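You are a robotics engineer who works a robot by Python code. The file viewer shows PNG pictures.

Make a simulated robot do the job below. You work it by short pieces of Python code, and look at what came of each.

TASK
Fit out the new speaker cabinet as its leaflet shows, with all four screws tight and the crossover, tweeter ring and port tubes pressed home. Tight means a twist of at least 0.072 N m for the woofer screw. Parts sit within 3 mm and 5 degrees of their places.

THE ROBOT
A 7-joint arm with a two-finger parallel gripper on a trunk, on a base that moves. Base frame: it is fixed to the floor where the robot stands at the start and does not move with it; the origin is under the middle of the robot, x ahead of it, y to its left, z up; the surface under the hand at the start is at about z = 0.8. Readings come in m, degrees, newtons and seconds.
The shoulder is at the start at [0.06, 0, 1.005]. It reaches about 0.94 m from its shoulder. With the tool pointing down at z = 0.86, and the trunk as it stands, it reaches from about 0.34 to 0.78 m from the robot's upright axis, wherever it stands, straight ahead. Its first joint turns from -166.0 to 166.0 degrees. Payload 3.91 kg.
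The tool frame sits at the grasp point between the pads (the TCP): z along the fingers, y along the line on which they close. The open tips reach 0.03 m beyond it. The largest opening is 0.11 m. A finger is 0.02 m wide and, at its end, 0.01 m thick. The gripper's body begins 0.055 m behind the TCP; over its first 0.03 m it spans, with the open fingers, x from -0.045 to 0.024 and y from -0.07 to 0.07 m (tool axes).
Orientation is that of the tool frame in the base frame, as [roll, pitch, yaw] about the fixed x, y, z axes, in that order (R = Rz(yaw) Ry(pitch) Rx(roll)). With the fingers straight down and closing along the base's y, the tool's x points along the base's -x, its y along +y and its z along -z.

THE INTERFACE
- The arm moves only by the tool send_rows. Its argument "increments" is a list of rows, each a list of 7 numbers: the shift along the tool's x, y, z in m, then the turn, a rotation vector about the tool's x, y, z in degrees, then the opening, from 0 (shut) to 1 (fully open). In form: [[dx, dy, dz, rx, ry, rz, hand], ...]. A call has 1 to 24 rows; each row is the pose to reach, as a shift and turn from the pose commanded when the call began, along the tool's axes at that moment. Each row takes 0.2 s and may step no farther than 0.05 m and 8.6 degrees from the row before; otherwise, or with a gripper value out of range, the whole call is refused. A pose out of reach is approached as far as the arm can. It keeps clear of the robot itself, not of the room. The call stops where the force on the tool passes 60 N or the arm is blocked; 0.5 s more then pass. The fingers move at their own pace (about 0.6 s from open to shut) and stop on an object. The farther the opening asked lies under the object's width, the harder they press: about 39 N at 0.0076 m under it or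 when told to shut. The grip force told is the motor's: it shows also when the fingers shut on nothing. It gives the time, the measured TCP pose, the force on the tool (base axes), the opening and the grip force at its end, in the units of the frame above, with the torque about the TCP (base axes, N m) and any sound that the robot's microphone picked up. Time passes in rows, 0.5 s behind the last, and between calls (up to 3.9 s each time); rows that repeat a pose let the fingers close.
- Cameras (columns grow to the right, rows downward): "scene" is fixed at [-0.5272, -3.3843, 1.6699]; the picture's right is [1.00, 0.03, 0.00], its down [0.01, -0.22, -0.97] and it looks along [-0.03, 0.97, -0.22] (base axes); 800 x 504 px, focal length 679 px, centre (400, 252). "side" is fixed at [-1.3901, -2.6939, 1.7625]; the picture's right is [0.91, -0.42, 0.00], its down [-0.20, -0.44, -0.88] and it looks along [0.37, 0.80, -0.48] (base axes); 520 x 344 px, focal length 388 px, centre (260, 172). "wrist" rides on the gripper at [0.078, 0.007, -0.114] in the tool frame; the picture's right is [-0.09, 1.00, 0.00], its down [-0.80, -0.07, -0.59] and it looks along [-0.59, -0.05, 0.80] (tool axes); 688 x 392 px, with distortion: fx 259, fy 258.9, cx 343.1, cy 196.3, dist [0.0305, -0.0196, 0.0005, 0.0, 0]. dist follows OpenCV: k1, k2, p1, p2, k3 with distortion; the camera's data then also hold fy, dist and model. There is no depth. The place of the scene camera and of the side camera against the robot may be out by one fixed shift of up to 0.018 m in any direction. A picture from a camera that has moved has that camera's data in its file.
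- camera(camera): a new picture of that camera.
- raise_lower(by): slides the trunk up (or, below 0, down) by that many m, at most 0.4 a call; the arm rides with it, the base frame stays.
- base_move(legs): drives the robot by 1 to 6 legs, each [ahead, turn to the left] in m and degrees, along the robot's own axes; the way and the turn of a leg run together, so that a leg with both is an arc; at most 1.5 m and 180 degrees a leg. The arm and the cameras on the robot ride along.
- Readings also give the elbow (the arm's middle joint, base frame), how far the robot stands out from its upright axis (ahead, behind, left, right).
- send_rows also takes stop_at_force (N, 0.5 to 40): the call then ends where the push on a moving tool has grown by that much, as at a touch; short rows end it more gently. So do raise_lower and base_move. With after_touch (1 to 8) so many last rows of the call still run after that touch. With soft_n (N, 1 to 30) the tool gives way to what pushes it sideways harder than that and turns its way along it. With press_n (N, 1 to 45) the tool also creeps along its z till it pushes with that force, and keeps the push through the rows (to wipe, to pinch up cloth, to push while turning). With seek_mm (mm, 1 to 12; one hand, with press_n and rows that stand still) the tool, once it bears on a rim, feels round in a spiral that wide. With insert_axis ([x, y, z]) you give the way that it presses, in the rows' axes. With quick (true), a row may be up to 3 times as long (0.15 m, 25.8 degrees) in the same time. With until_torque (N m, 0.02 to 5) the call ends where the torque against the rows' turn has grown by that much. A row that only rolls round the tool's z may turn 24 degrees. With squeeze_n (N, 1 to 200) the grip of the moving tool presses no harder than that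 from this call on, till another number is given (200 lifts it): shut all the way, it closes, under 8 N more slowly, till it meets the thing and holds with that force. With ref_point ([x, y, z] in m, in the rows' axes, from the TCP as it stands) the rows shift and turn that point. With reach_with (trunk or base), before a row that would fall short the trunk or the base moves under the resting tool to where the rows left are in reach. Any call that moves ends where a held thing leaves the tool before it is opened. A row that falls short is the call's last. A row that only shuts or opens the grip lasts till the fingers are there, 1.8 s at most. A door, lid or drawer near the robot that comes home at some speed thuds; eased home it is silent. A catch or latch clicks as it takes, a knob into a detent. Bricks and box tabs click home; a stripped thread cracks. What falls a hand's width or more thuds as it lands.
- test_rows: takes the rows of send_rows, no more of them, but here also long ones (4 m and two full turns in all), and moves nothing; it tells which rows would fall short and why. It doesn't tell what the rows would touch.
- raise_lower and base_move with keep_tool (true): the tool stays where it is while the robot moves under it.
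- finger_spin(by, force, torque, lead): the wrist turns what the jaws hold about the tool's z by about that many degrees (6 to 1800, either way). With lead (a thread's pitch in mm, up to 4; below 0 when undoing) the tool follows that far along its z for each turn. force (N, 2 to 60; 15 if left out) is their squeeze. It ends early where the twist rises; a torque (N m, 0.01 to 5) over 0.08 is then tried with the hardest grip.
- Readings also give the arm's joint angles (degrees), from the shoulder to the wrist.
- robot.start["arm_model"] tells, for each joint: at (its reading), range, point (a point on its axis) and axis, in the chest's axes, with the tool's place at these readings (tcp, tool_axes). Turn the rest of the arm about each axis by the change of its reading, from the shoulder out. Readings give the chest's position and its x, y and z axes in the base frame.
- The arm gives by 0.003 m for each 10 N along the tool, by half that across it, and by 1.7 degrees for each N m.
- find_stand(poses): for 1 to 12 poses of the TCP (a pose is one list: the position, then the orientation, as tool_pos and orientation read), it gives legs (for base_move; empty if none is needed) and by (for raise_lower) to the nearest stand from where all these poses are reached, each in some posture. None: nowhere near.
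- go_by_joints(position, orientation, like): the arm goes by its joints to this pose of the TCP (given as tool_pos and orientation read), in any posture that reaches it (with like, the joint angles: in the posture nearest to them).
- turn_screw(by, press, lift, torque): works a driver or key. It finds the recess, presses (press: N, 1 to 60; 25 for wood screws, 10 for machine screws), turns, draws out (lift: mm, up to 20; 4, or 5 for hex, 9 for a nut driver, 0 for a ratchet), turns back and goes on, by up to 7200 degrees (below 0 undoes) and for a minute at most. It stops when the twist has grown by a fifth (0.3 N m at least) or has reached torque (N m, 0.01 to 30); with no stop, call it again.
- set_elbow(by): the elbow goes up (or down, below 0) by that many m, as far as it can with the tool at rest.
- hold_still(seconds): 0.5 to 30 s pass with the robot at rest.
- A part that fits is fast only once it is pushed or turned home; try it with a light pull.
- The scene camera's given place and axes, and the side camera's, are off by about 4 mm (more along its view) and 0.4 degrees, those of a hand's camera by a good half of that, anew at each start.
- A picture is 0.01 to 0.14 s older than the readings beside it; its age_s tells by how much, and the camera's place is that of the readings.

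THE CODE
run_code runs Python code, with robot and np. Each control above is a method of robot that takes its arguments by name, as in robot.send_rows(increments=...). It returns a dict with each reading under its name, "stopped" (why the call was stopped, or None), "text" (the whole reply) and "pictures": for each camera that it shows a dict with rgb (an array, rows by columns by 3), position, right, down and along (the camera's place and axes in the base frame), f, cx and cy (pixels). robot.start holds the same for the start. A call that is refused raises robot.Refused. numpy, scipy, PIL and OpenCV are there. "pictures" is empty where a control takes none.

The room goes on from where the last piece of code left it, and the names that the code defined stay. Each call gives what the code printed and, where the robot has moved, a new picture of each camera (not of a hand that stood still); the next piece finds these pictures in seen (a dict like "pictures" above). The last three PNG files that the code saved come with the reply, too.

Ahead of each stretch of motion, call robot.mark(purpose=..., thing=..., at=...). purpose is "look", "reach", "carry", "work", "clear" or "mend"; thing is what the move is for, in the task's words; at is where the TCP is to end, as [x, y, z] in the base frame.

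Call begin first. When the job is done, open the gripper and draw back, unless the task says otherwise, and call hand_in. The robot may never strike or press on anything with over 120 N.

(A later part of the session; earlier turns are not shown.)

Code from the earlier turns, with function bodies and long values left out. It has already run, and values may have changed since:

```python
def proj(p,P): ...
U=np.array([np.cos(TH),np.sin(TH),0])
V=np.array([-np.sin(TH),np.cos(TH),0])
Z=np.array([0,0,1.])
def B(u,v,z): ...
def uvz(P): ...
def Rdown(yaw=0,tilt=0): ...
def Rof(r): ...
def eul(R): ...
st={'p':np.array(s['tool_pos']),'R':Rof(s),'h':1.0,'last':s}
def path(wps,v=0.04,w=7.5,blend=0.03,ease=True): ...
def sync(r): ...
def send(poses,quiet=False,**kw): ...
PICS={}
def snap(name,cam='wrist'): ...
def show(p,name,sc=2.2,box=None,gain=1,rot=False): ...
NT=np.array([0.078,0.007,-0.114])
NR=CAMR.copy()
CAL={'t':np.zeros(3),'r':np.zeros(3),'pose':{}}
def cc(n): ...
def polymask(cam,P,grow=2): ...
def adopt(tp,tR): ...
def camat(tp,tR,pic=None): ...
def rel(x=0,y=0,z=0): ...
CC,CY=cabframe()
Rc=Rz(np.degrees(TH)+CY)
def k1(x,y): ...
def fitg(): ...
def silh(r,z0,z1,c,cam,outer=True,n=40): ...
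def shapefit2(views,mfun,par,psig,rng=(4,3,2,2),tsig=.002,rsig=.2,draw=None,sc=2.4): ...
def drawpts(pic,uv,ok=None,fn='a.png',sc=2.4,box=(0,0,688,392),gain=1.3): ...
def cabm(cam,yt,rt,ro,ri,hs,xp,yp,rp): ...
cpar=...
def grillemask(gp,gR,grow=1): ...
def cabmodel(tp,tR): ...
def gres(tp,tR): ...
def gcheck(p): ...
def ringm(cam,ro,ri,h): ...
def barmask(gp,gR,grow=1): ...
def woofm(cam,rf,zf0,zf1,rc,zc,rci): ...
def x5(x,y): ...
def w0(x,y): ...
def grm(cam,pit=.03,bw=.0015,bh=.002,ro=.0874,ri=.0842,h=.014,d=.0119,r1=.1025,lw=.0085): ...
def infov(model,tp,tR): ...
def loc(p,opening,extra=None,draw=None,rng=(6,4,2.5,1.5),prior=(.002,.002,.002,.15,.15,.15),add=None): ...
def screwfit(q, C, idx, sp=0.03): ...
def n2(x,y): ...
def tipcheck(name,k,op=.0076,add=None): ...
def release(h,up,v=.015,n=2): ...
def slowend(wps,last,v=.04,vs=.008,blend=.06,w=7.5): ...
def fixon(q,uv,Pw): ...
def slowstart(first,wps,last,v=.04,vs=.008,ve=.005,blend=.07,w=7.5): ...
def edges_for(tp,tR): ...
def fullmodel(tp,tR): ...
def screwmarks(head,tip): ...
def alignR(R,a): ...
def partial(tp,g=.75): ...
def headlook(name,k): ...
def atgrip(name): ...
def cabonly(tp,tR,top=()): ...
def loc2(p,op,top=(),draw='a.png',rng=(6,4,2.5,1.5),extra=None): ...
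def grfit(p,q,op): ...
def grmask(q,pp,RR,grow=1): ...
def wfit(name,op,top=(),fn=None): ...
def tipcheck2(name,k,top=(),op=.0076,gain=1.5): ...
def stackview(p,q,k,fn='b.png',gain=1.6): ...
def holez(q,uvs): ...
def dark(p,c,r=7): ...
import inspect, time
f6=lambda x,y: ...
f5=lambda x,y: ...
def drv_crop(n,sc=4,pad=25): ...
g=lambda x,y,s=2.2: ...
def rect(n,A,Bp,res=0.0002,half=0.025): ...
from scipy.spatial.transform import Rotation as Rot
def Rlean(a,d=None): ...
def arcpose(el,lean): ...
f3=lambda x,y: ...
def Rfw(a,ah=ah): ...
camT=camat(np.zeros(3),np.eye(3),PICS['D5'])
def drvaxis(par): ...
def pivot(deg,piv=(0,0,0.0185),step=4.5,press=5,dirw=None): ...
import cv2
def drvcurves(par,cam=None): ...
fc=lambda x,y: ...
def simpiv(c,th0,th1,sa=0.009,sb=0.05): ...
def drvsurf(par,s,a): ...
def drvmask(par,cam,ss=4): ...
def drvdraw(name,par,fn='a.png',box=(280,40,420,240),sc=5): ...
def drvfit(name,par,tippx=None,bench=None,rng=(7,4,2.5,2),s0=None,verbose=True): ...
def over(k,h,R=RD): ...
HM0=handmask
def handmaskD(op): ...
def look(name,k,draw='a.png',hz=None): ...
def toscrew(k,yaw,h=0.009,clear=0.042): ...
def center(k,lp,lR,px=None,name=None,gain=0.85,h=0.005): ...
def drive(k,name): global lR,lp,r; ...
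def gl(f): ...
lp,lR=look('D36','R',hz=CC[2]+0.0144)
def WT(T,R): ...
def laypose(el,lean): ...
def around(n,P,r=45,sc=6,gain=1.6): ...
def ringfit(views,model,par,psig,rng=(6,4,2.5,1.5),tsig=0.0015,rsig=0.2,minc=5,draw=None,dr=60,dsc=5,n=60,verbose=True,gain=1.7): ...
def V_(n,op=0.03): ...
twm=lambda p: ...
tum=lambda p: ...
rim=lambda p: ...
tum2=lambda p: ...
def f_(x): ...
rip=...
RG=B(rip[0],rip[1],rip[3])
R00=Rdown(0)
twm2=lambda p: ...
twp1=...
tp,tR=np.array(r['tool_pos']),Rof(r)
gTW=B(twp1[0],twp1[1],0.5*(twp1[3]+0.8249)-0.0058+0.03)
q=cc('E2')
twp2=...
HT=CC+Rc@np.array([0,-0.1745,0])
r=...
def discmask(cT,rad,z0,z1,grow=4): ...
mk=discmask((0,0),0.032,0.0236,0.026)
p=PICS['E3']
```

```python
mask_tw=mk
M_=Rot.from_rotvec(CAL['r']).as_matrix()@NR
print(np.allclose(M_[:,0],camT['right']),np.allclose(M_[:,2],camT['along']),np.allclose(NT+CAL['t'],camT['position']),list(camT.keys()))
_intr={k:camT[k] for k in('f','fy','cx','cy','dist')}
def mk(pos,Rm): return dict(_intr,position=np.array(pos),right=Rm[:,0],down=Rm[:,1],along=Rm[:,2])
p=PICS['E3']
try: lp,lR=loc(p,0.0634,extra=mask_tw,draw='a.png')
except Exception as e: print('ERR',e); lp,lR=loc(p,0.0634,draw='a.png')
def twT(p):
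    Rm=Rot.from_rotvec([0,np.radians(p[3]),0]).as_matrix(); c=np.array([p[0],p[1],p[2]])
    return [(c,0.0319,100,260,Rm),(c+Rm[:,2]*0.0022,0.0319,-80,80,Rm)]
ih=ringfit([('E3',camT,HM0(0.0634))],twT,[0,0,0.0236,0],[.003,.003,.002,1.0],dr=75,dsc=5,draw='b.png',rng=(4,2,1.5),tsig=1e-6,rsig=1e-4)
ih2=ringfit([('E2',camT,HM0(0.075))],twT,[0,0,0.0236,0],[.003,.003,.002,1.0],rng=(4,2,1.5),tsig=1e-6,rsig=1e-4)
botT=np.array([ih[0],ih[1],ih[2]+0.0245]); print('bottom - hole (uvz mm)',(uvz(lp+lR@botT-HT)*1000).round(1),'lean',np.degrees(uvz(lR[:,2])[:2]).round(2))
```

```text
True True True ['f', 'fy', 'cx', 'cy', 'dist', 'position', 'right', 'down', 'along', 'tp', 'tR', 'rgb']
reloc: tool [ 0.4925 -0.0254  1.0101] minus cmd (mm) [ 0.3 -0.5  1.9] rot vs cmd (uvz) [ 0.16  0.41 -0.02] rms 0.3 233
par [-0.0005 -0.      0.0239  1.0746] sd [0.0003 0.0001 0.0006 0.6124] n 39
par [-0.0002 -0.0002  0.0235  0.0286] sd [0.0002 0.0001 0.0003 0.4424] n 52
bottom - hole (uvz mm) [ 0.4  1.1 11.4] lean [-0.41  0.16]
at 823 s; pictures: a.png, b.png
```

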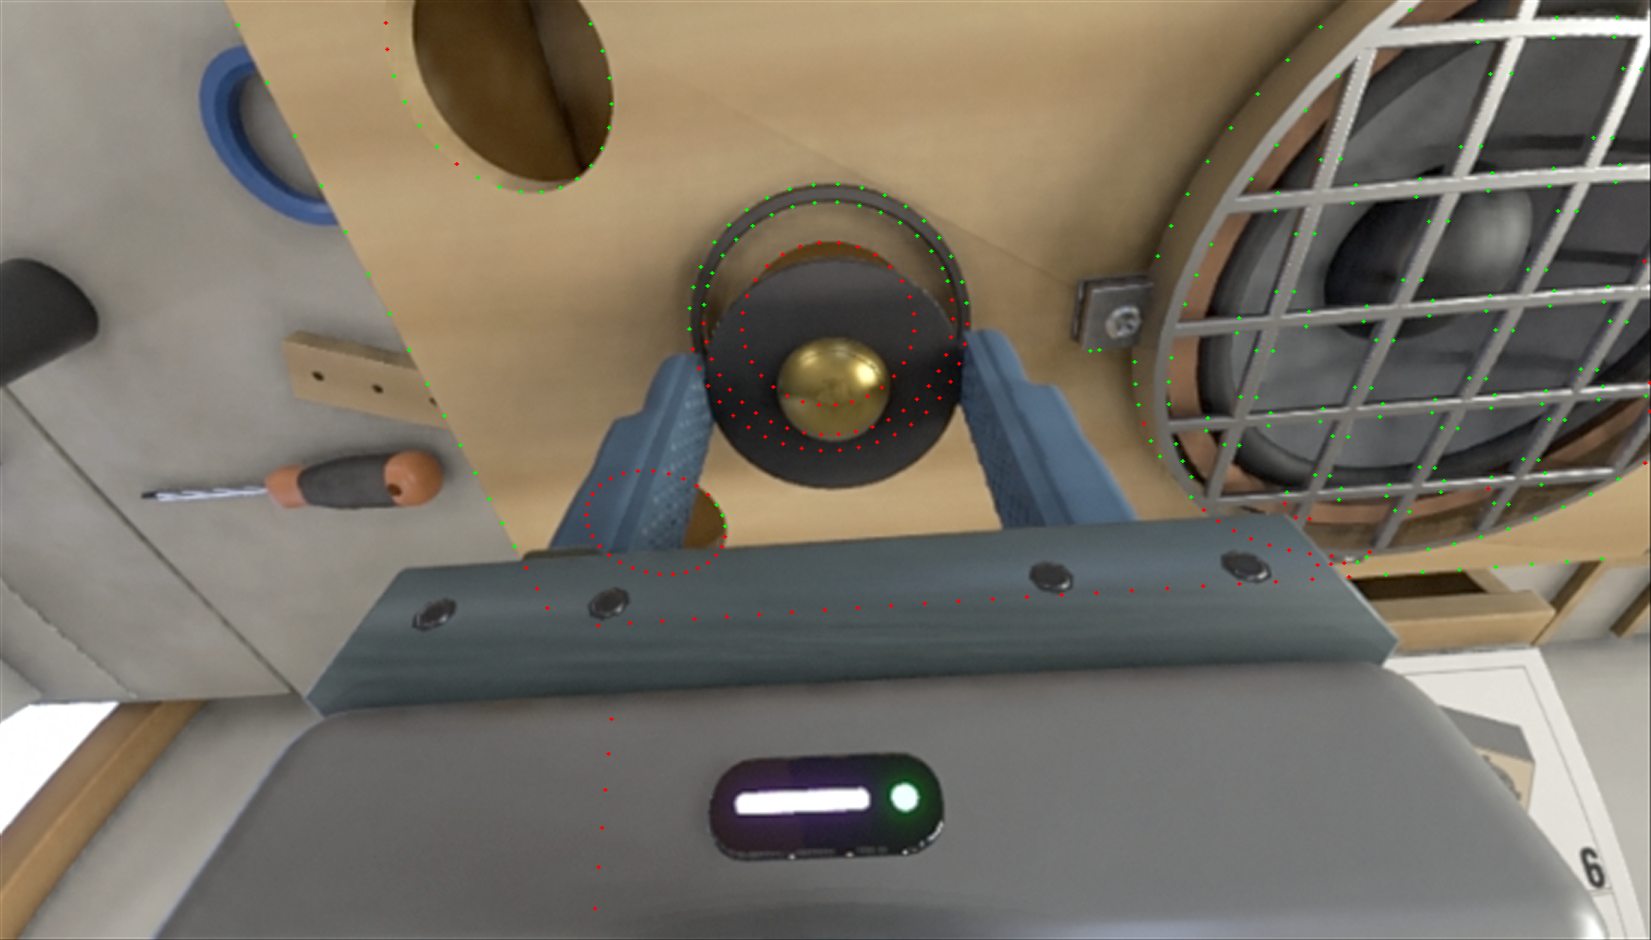

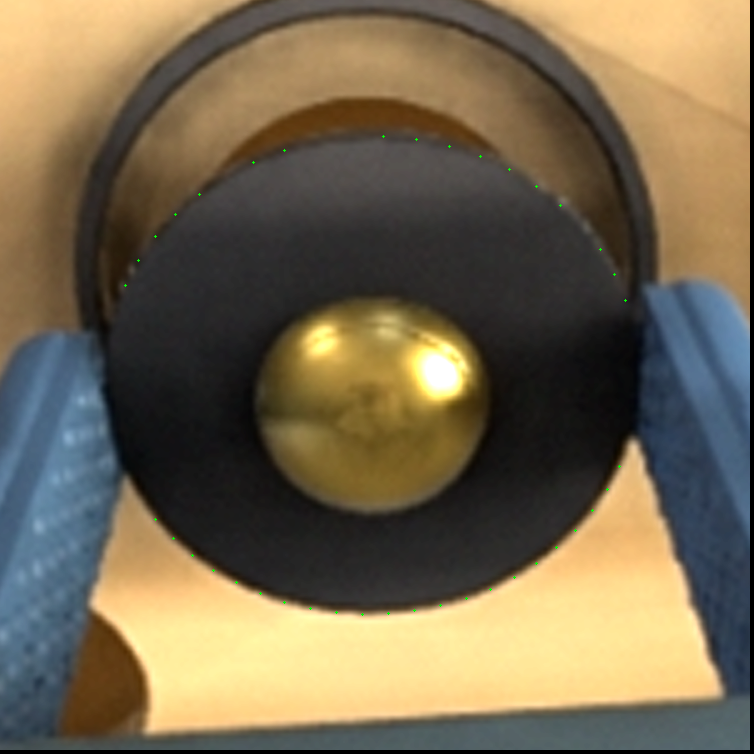

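```python
botT=np.array([-0.0003,0,0.0482])
def seatfit(name,lp,lR,mask,draw=None):
    q=camat(lp,lR,PICS[name])
    mod=lambda p:[(HT+p[0]*U+p[1]*V,0.040,-75,75),(HT+p[0]*U+p[1]*V+Z*0.0045,0.0367,-80,80),(HT+p[0]*U+p[1]*V,0.0255,-60,60)]
    return ringfit([(name,q,mask)],mod,[0,0],[.002,.002],rng=(2.5,1.5),tsig=1e-6,rsig=1e-4,n=120,draw=draw,dr=75)
mtw=np.maximum(discmask((0,0),0.032,0.0236,0.026,grow=2),HM0(0.0634))
so_=seatfit('E3',lp,lR,mtw)
adopt(lp,lR); st['h']=0.0
e=HT+so_[0]*U+so_[1]*V+Z*0.003-(lp+lR@botT); e[:2]*=0.85
robot.mark(purpose='carry',thing='tweeter',at=[float(x) for x in HT+Z*0.035])
r=send(path([(lp+e,lR,0.0)],v=0.003))
snap('E4'); lp,lR=loc(PICS['E4'],0.0634,extra=mask_tw,draw=None); so_=seatfit('E4',lp,lR,mtw,'a.png')
print('bottom - hole (uvz mm)',(uvz(lp+lR@botT-HT-so_[0]*U-so_[1]*V)*1000).round(1),'lean',np.degrees(uvz(lR[:,2])[:2]).round(2))
```

```text
par [-0.      0.0007] sd [0.     0.0001] n 124
t 824.4 uvz [ 0.4916 -0.0234  0.9996] ori [180.0, -0.1, -162.8] F(uvz) [ 0.9  0.3 -1.5] T(uvz) [-0.03  0.01 -0.01] open 0.0634 ff 19.7 q [-51.1, 25.6, 33.4, 123.4, -22.9, 37.2, 11.3] | stop: None
   > joints allow a turn about the tool's z of: [200.0, -220.0]
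   > stops so far: 1
reloc: tool [ 0.492  -0.025   0.9999] minus cmd (mm) [-0.3  0.8 -1.5] rot vs cmd (uvz) [ 0.02  0.01 -0.01] rms 0.3 215
par [0.     0.0007] sd [0.     0.0001] n 87
bottom - hole (uvz mm) [-0.3  0.8  1.5] lean [-0.42  0.18]
at 824 s; pictures: scene, wrist, side, a.png
```

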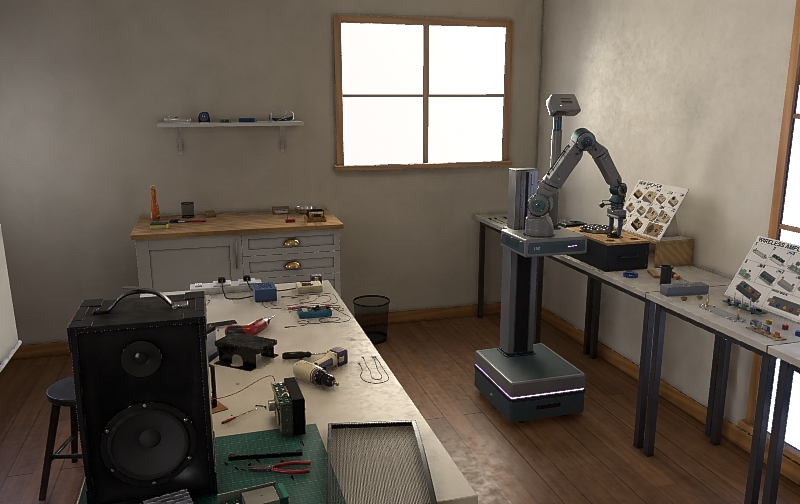

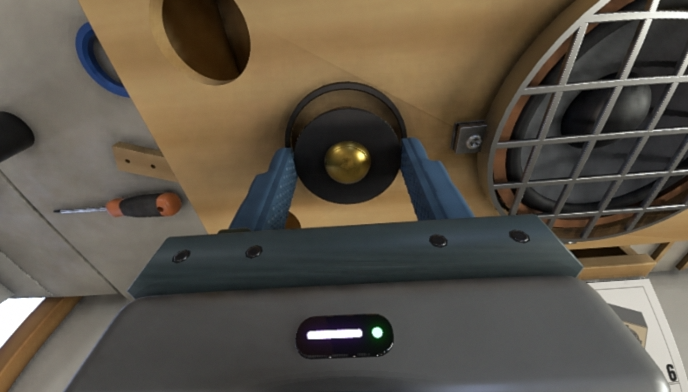

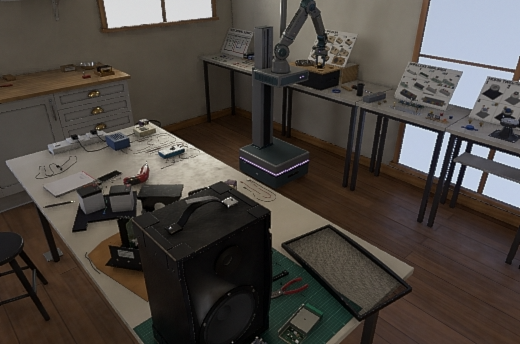

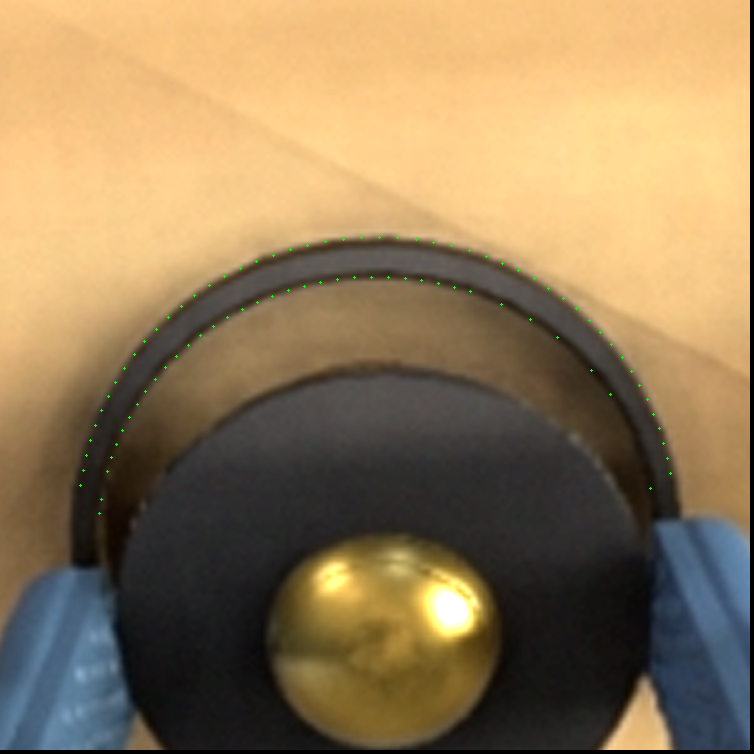

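```python
adopt(lp,lR); st['h']=0.0
c0=lp+0.0002*U-0.0008*V
ps=[(c0,lR,0.0)]+[(c0-Z*dz,lR,0.0) for dz in (0.002,0.005,0.008,0.011,0.014)]
r=send(ps,stop_at_force=3.0)
snap('E5'); lp,lR=loc(PICS['E5'],0.0634,extra=mask_tw,draw=None)
print('bottom - hole (uvz mm)',(uvz(lp+lR@botT-HT-so_[1]*V)*1000).round(1)); show(PICS['E5'],'a.png',sc=5,box=(250,60,450,230),gain=1.4)
```

```text
t 826.1 uvz [ 0.4923 -0.025   0.9854] ori [180.0, -0.1, -162.8] F(uvz) [ 0.8  1.1 -2.1] T(uvz) [-0.03 -0.01  0.04] open 0.0634 ff 18.7 q [-52.1, 27.1, 32.1, 123.7, -24.5, 35.5, 12.4] | stop: None
   > joints allow a turn about the tool's z of: [200.0, -220.0]
   > stops so far: 1
reloc: tool [ 0.4924 -0.0262  0.987 ] minus cmd (mm) [ 0.1 -0.4  1.1] rot vs cmd (uvz) [0.   0.01 0.02] rms 0.34 196
bottom - hole (uvz mm) [  0.1  -0.4 -11.4]
at 826 s; pictures: scene, wrist, side, a.png
```

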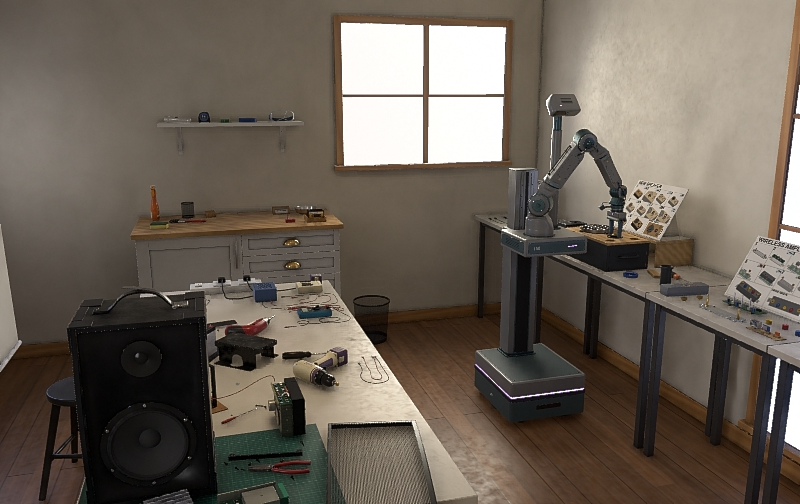

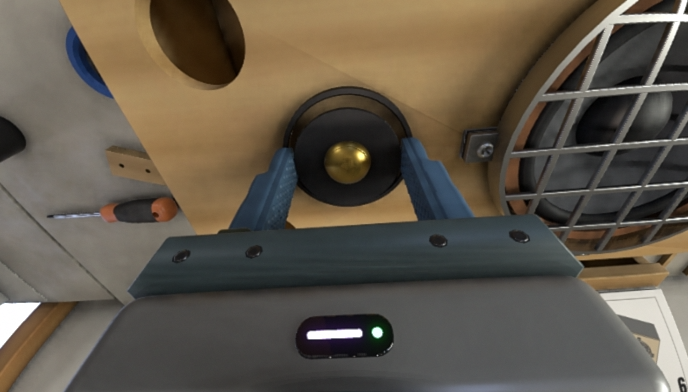

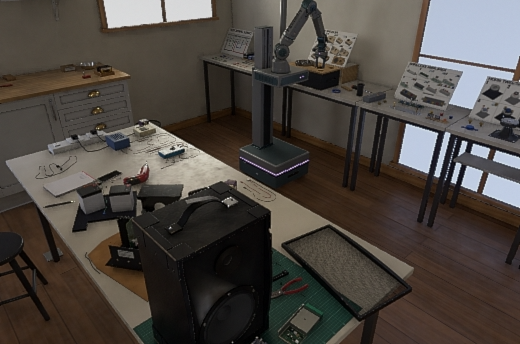

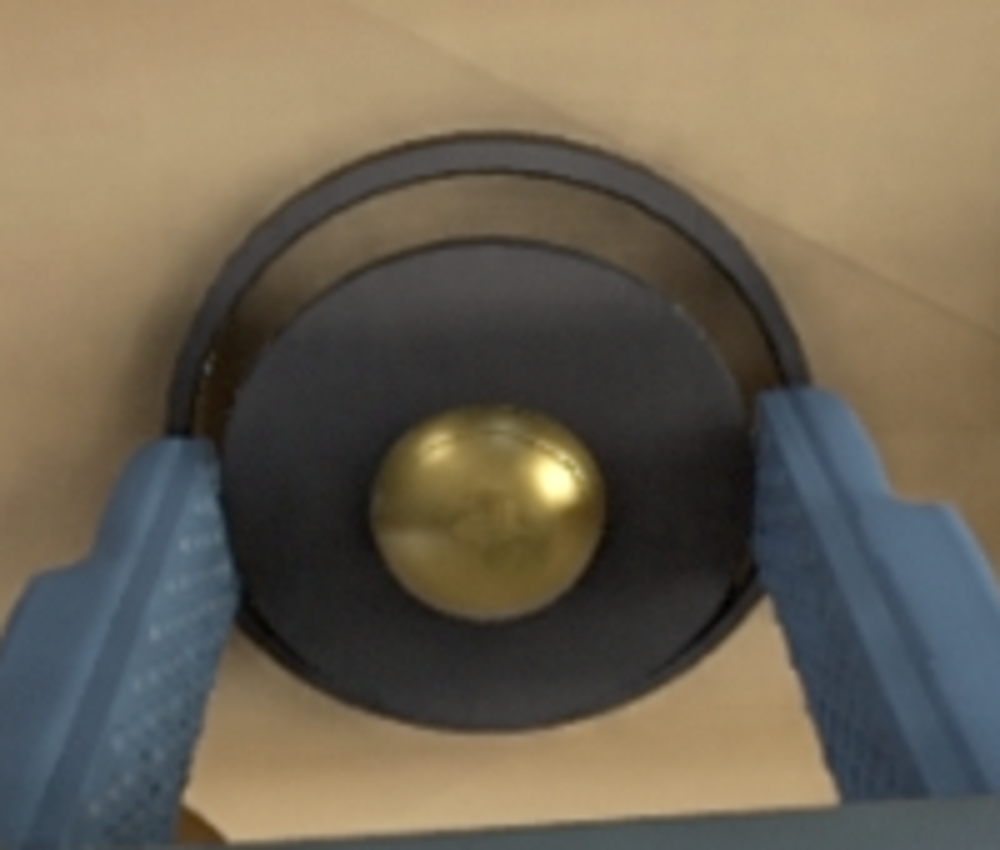

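```python
adopt(lp,lR); st['h']=0.0
robot.mark(purpose='clear',thing='tweeter',at=[float(x) for x in lp+Z*0.04])
ps=[(lp-Z*0.0015,lR,0.0),(lp-Z*0.0015,lR,0.62),(lp-Z*0.001,lR,0.66),(lp+Z*0.006,lR,0.72),(lp+Z*0.02,lR,0.78),(lp+Z*0.035,lR,0.82)]
r=send(ps,squeeze_n=200); print(r['text'].split('stops so far')[-1])
snap('E6'); lp,lR=loc(PICS['E6'],0.09,draw=None)
q=camat(lp,lR,PICS['E6'])
def twW(p):
    c=HT+p[0]*U+p[1]*V+p[2]*Z; Rm=Rot.from_rotvec(np.radians(p[3]*U+p[4]*V)).as_matrix()
    return [(c,0.0319,100,260,Rm),(c-Rm[:,2]*0.0022,0.0319,-80,80,Rm)]
tw_=ringfit([('E6',q,HM0(0.09))],twW,[0,0.0005,0.0025,0,0],[.001,.001,.003,1,1],dr=70,dsc=6,draw='a.png',rng=(2,1.5),tsig=1e-6,rsig=1e-4,minc=3)
```

```text
t 828.2 uvz [ 0.493  -0.0241  1.021 ] ori [179.9, -0.1, -162.6] F(uvz) [ 0.3  0.2 -0.2] T(uvz) [-0.    0.03 -0.01] open 0.0899 ff 0.1 q [-49.3, 23.0, 35.3, 122.4, -20.3, 40.3, 8.9] | stop: None
   > joints allow a turn about the tool's z of: [200.0, -220.0]
   > stops so far: 1
: 1
reloc: tool [ 0.4928 -0.0261  1.0224] minus cmd (mm) [0.4 0.2 0.4] rot vs cmd (uvz) [-0.02  0.02  0.1 ] rms 0.29 296
par [-0.0006  0.0001  0.0043  0.2006 -0.4769] sd [0.0002 0.0001 0.0005 0.6372 0.641 ] n 52
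at 828 s; pictures: scene, wrist, side, a.png
```

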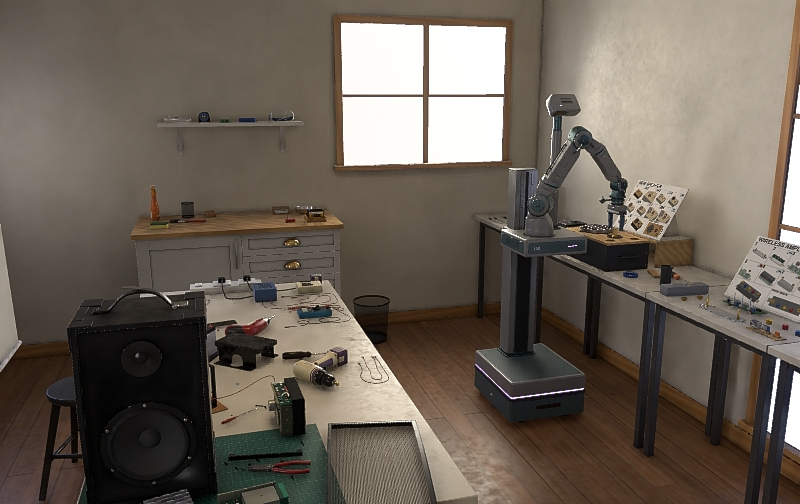

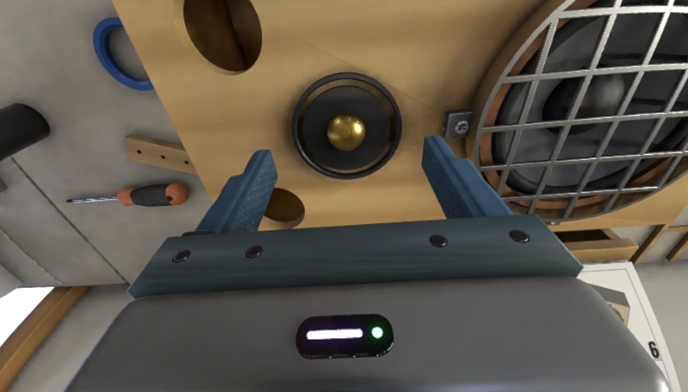

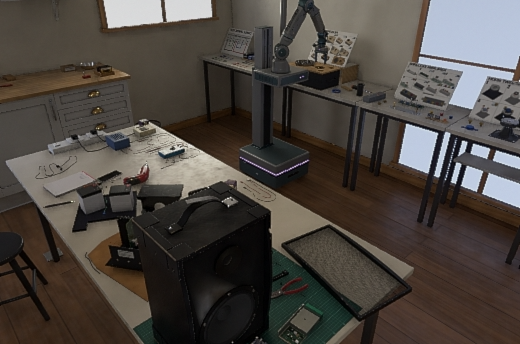

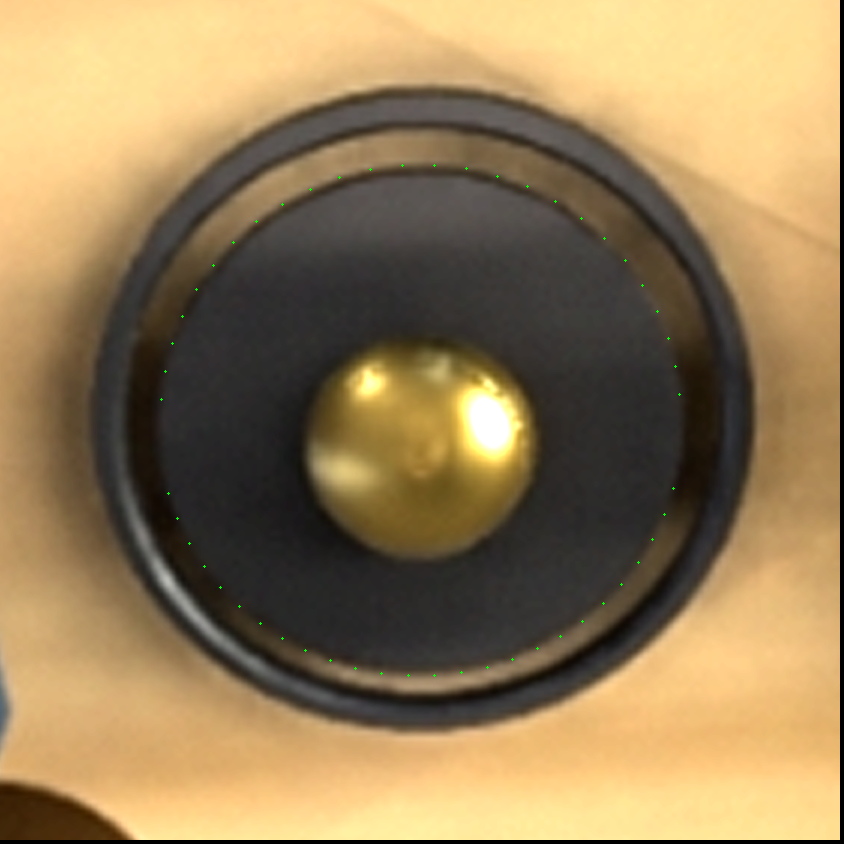

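```python
sync(r); st['h']=0.82
R85=Rdown(85); gRG=RG+Z*(0.03-0.006)
robot.mark(purpose='reach',thing='tweeter ring',at=[float(x) for x in gRG])
wps=[(B(0.47,-0.16,1.035),Rdown(48),0.82),(B(0.445,-0.257,1.0),Rdown(82),0.82),(gRG+Z*0.06,R85,0.82)]
ps=slowend(wps,(gRG+Z*0.035,R85,0.82),v=0.036,vs=0.009,blend=0.05,w=8)
print(len(ps)); print(np.array([list(uvz(p_))+[eul(R_)[2]+162.7] for p_,R_,h_ in ps]).round(3))
r=send(ps)
snap('E7'); show(PICS['E7'],'a.png')
rim2=lambda p:[(B(p[0],p[1],p[2]),0.036,0,360),(B(p[0],p[1],p[2]-0.013),0.036,-70,70),(B(p[0],p[1],p[2]),0.030,70,290)]
rg1=ringfit([V_('E7',0.09)],rim2,[rip[0],rip[1],rip[3]],[.01,.01,.003],draw='b.png',dr=75,rng=(5,3,1.5),tsig=1e-6,rsig=1e-4)
```

```text
18
[[ 0.491 -0.035  1.022  3.838]
 [ 0.488 -0.056  1.024 11.315]
 [ 0.484 -0.077  1.026 18.791]
 [ 0.48  -0.098  1.029 26.268]
 [ 0.477 -0.12   1.031 33.745]
 [ 0.473 -0.142  1.031 41.221]
 [ 0.468 -0.163  1.029 48.698]
 [ 0.464 -0.184  1.025 56.175]
 [ 0.458 -0.205  1.019 63.651]
 [ 0.453 -0.227  1.009 71.128]
 [ 0.448 -0.244  0.994 78.604]
 [ 0.445 -0.254  0.974 82.538]
 [ 0.444 -0.257  0.948 83.523]
 [ 0.444 -0.257  0.914 84.508]
 [ 0.444 -0.257  0.898 85.   ]
 [ 0.444 -0.257  0.889 85.   ]
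 [ 0.444 -0.257  0.881 85.   ]
 [ 0.444 -0.257  0.873 85.   ]]
t 832.2 uvz [ 0.4445 -0.2554  0.8724] ori [180.0, -0.3, -78.0] F(uvz) [0.  0.1 0.2] T(uvz) [ 0.02 -0.04  0.  ] open 0.0899 ff 0.0 q [-20.4, 50.6, 36.1, 112.7, -53.4, 35.0, -81.0] | stop: None
   > joints allow a turn about the tool's z of: [350.0, -100.0]
   > stops so far: 1
par [ 0.443  -0.2568  0.8136] sd [0.0001 0.0001 0.0002] n 104
at 832 s; pictures: scene, wrist, side, a.png, b.png
```

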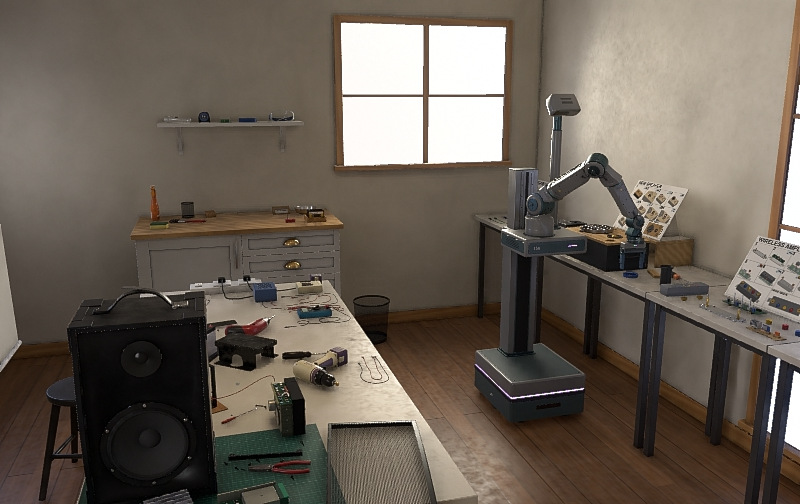

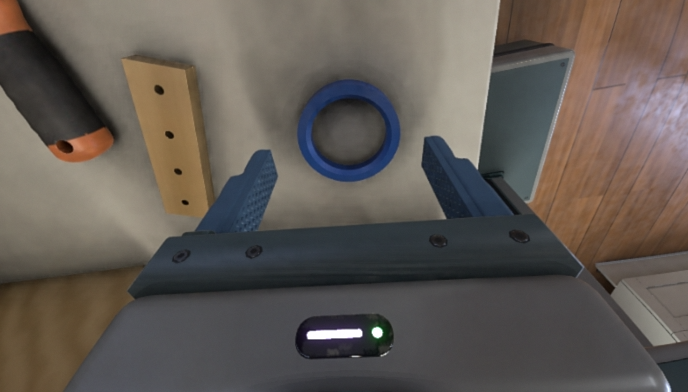

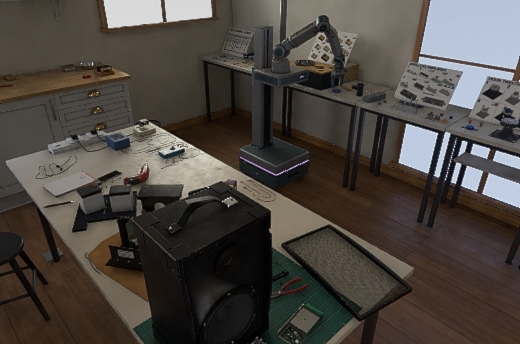

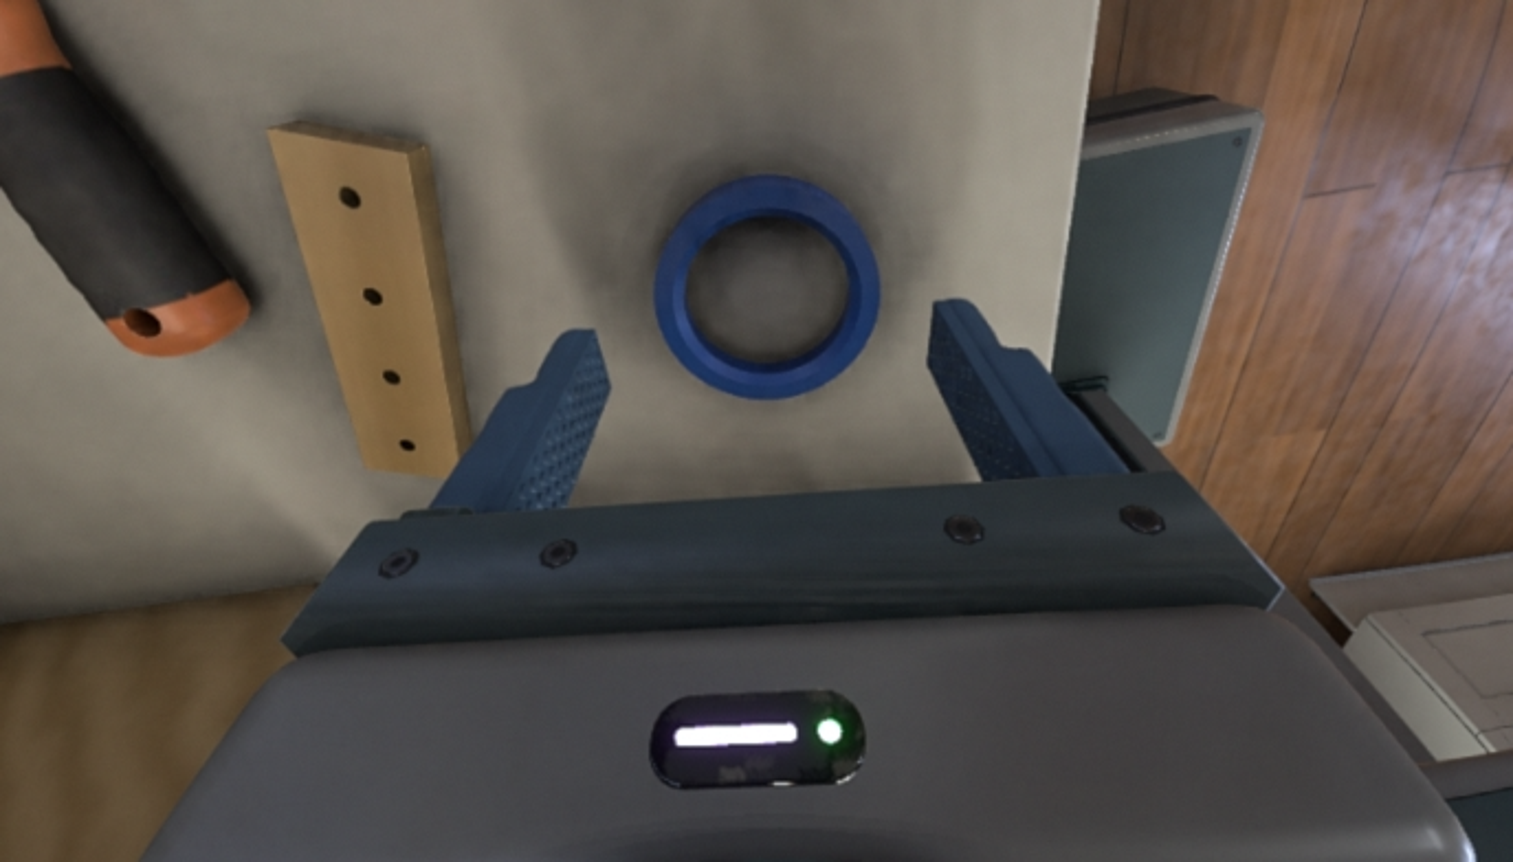

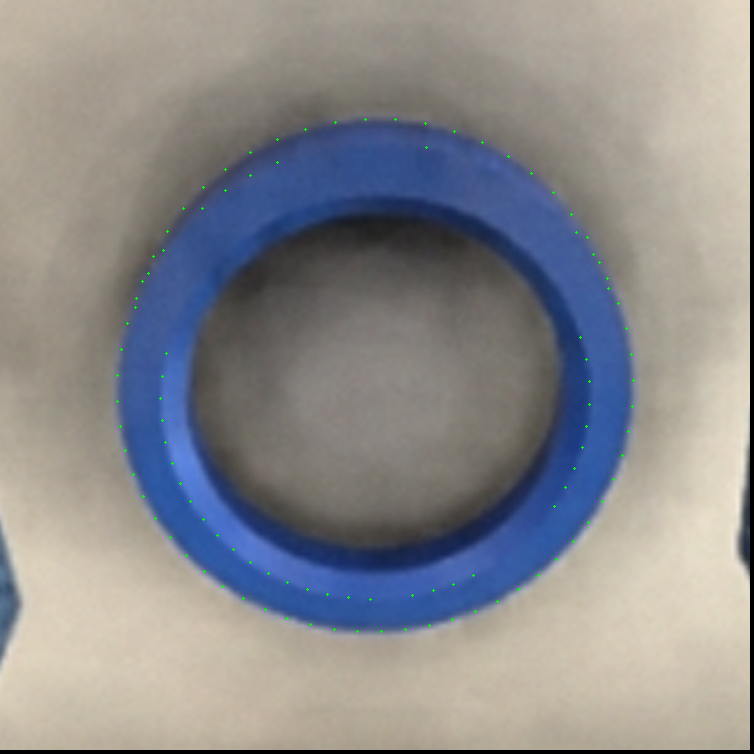

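```python
q=cc('E7'); adopt(q['tp'],q['tR']); st['h']=0.82
gRG=B(rg1[0],rg1[1],rg1[2])+Z*(0.03-0.0062)
robot.mark(purpose='reach',thing='tweeter ring',at=[float(x) for x in gRG])
r=send(path([(gRG,R85,0.745)],v=0.010))
snap('E8')
def rgT(p):
    Rm=Rot.from_rotvec(np.radians([p[4],p[3],0])).as_matrix(); c=np.array(p[:3])
    return [(c,0.036,60,300,Rm),(c+Rm[:,2]*0.013,0.036,-60,60,Rm),(c,0.030,0,360,Rm)]
ih=ringfit([('E8',camT,HM0(0.082))],rgT,[0,0,0.0238,0,0],[.003,.003,.002,0.3,0.3],dr=80,dsc=5,draw='a.png',rng=(4,2,1.5),tsig=1e-6,rsig=1e-4,minc=4)
```

```text
t 834.2 uvz [ 0.4414 -0.2568  0.8389] ori [-179.9, 0.1, -77.4] F(uvz) [ 0.3 -0.6  0.5] T(uvz) [-0.02 -0.04  0.  ] open 0.082 ff 0.1 q [-22.0, 54.4, 33.1, 111.6, -56.4, 32.0, -79.9] | stop: None
   > joints allow a turn about the tool's z of: [350.0, -100.0]
   > stops so far: 1
par [-0.0015 -0.0011  0.0246  0.2583  0.0549] sd [0.0001 0.0001 0.0002 0.2078 0.2192] n 108
at 834 s; pictures: scene, wrist, side, a.png
```

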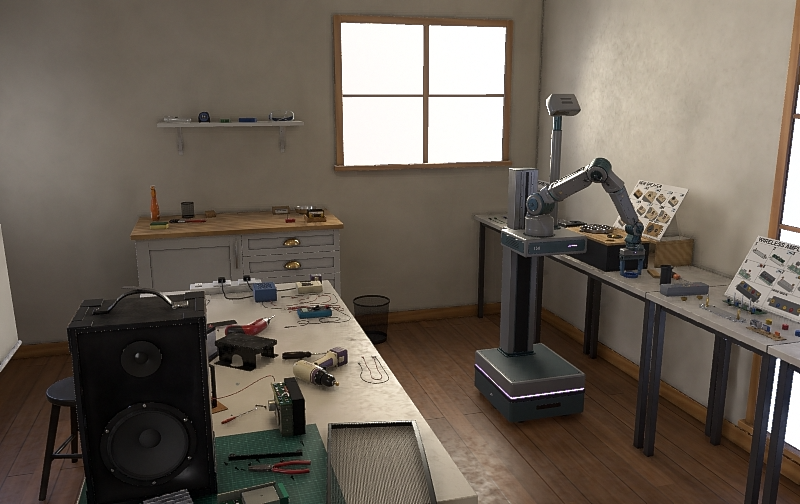

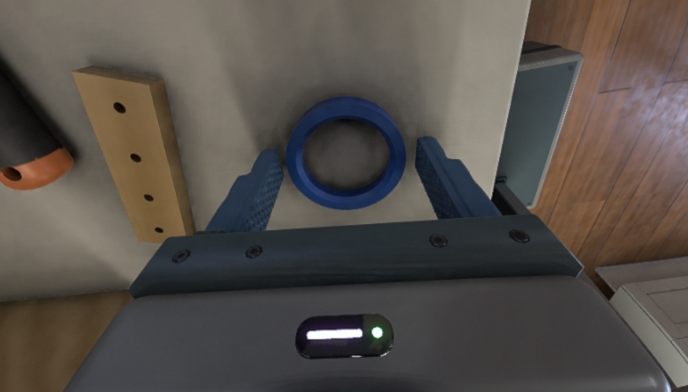

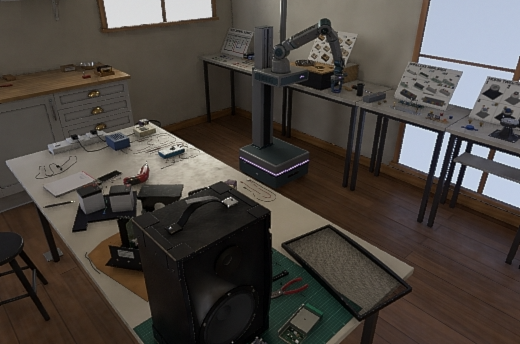

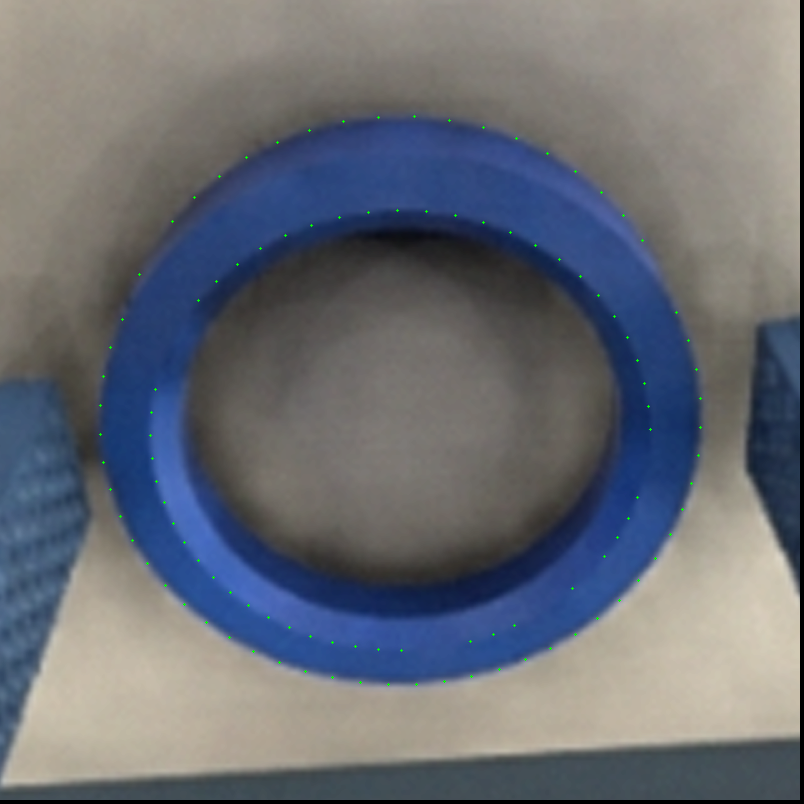

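```python
p1=rel(-0.0012,-0.0009,0.0008) if False else st['p']+st['R']@np.array([-0.0012,-0.0009,0.0008])
r=send([(p1,st['R'],0.72),(p1,st['R'],0.0)])
snap('E9'); ih=ringfit([('E9',camT,HM0(0.072))],rgT,[0,0,0.0238,0,0],[.003,.003,.002,1,1],rng=(4,2,1.5),tsig=1e-6,rsig=1e-4,minc=4)
if 0.068<r['opening']<0.074:
    rT=np.array(ih[:3])+[0,0,0.013]
    HS=HT+0.0004*V
    pre=HS+Z*0.020-R85@rT+0.0015*V
    robot.mark(purpose='carry',thing='tweeter ring',at=[float(x) for x in HS-R85@rT])
    wps=[(B(0.445,-0.262,1.02),R85,0.0),(pre+Z*0.03-0.025*V,R85,0.0),(pre+Z*0.010,R85,0.0)]
    ps=slowstart((st['p']+Z*0.012,st['R'],0.0),wps,(pre,R85,0.0),v=0.036,vs=0.008,ve=0.004,blend=0.045)
    print(len(ps)); print(np.array([uvz(p_) for p_,R_,h_ in ps]).round(3))
```

```text
t 835.1 uvz [ 0.4422 -0.2557  0.8375] ori [-179.9, 0.1, -77.4] F(uvz) [-1.1  0.4  3.5] T(uvz) [ 0.06 -0.03  0.03] open 0.0699 ff 39.3 q [-22.2, 54.4, 33.1, 111.6, -56.4, 32.0, -79.7] | stop: None
   > joints allow a turn about the tool's z of: [350.0, -100.0]
   > stops so far: 1
par [-0.0008 -0.      0.024   0.5676  0.003 ] sd [0.0001 0.0001 0.0002 0.2835 0.2992] n 94
18
[[ 0.444 -0.256  0.843]
 [ 0.444 -0.256  0.849]
 [ 0.444 -0.256  0.866]
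 [ 0.444 -0.258  0.901]
 [ 0.445 -0.259  0.936]
 [ 0.445 -0.26   0.971]
 [ 0.446 -0.256  1.001]
 [ 0.45  -0.238  1.019]
 [ 0.457 -0.207  1.024]
 [ 0.465 -0.173  1.027]
 [ 0.472 -0.139  1.03 ]
 [ 0.48  -0.105  1.033]
 [ 0.489 -0.064  1.034]
 [ 0.492 -0.038  1.028]
 [ 0.492 -0.025  1.017]
 [ 0.492 -0.025  1.014]
 [ 0.492 -0.025  1.011]
 [ 0.492 -0.025  1.007]]
at 835 s; pictures: scene, wrist, side
```

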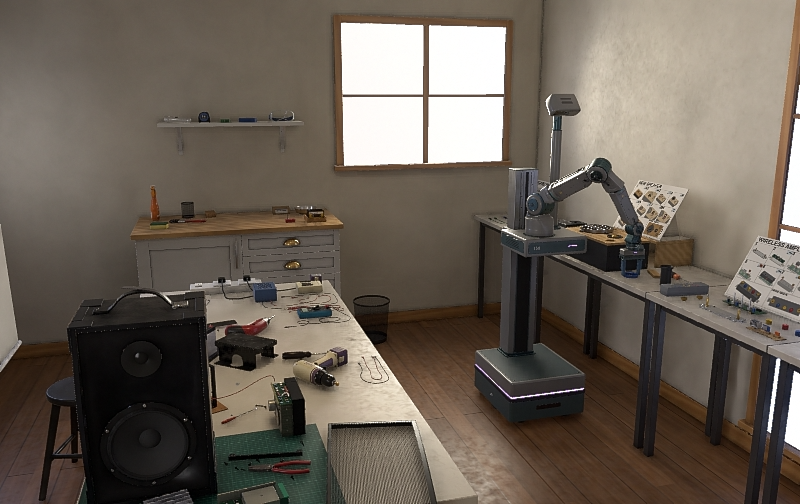

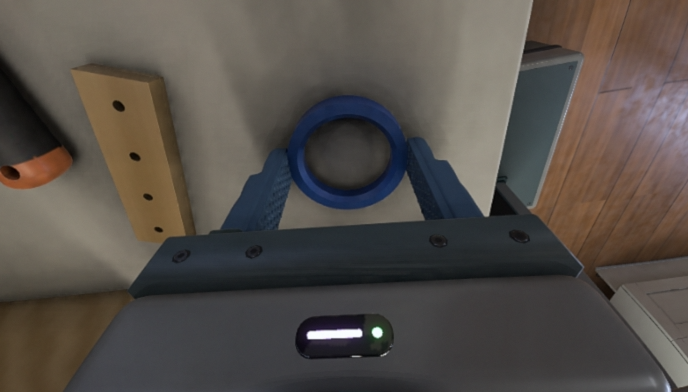

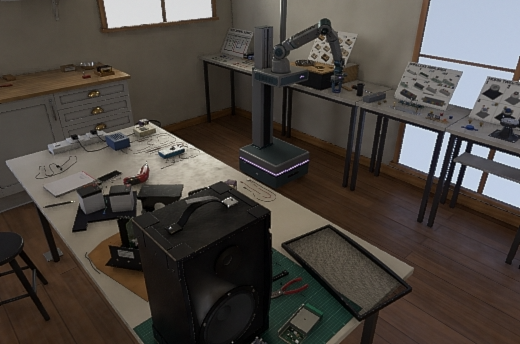

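```python
ps+= [(ps[-1][0]-Z*0.004,R85,0.0),(ps[-1][0]-Z*0.007,R85,0.0)]
r=send(ps); snap('E10')
mask_rg=discmask((-0.0008,0),0.036,0.024,0.037,grow=3)
lp,lR=loc(PICS['E10'],0.07,extra=mask_rg,draw='a.png')
ih=ringfit([('E10',camT,HM0(0.072))],rgT,ih,[.002,.002,.001,1,1],rng=(3,2,1.5),tsig=1e-6,rsig=1e-4,minc=4,draw='b.png',dr=80)
def ringerr():
    Rm=Rot.from_rotvec(np.radians([ih[4],ih[3],0])).as_matrix(); b=np.array(ih[:3])+Rm[:,2]*0.013
    print('ring bottom - seat (mm)',(uvz(lp+lR@b-HT)*1000).round(1),'ring lean',np.degrees(uvz(lR@Rm[:,2])[:2]).round(2)); return b
rT=ringerr()
```

```text
t 839.6 uvz [ 0.4894 -0.0265  1.0007] ori [-179.9, 0.1, -77.4] F(uvz) [ 0.4 -0.8  0.6] T(uvz) [-0.02 -0.02 -0.01] open 0.0699 ff 39.0 q [-35.3, 31.4, 52.6, 123.7, -37.5, 42.4, -61.7] | stop: None
   > joints allow a turn about the tool's z of: [290.0, -140.0]
   > stops so far: 1
reloc: tool [ 0.489  -0.0307  1.0022] minus cmd (mm) [-3.1 -5.4  2. ] rot vs cmd (uvz) [0.08 0.05 0.49] rms 0.09 72
par [-0.0008 -0.0001  0.024   0.2852 -0.1814] sd [0.0001 0.0001 0.0002 0.2886 0.3112] n 101
ring bottom - seat (mm) [-3.2 -3.5 15. ] ring lean [-0.26 -0.19]
at 840 s; pictures: scene, wrist, side, a.png, b.png
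```

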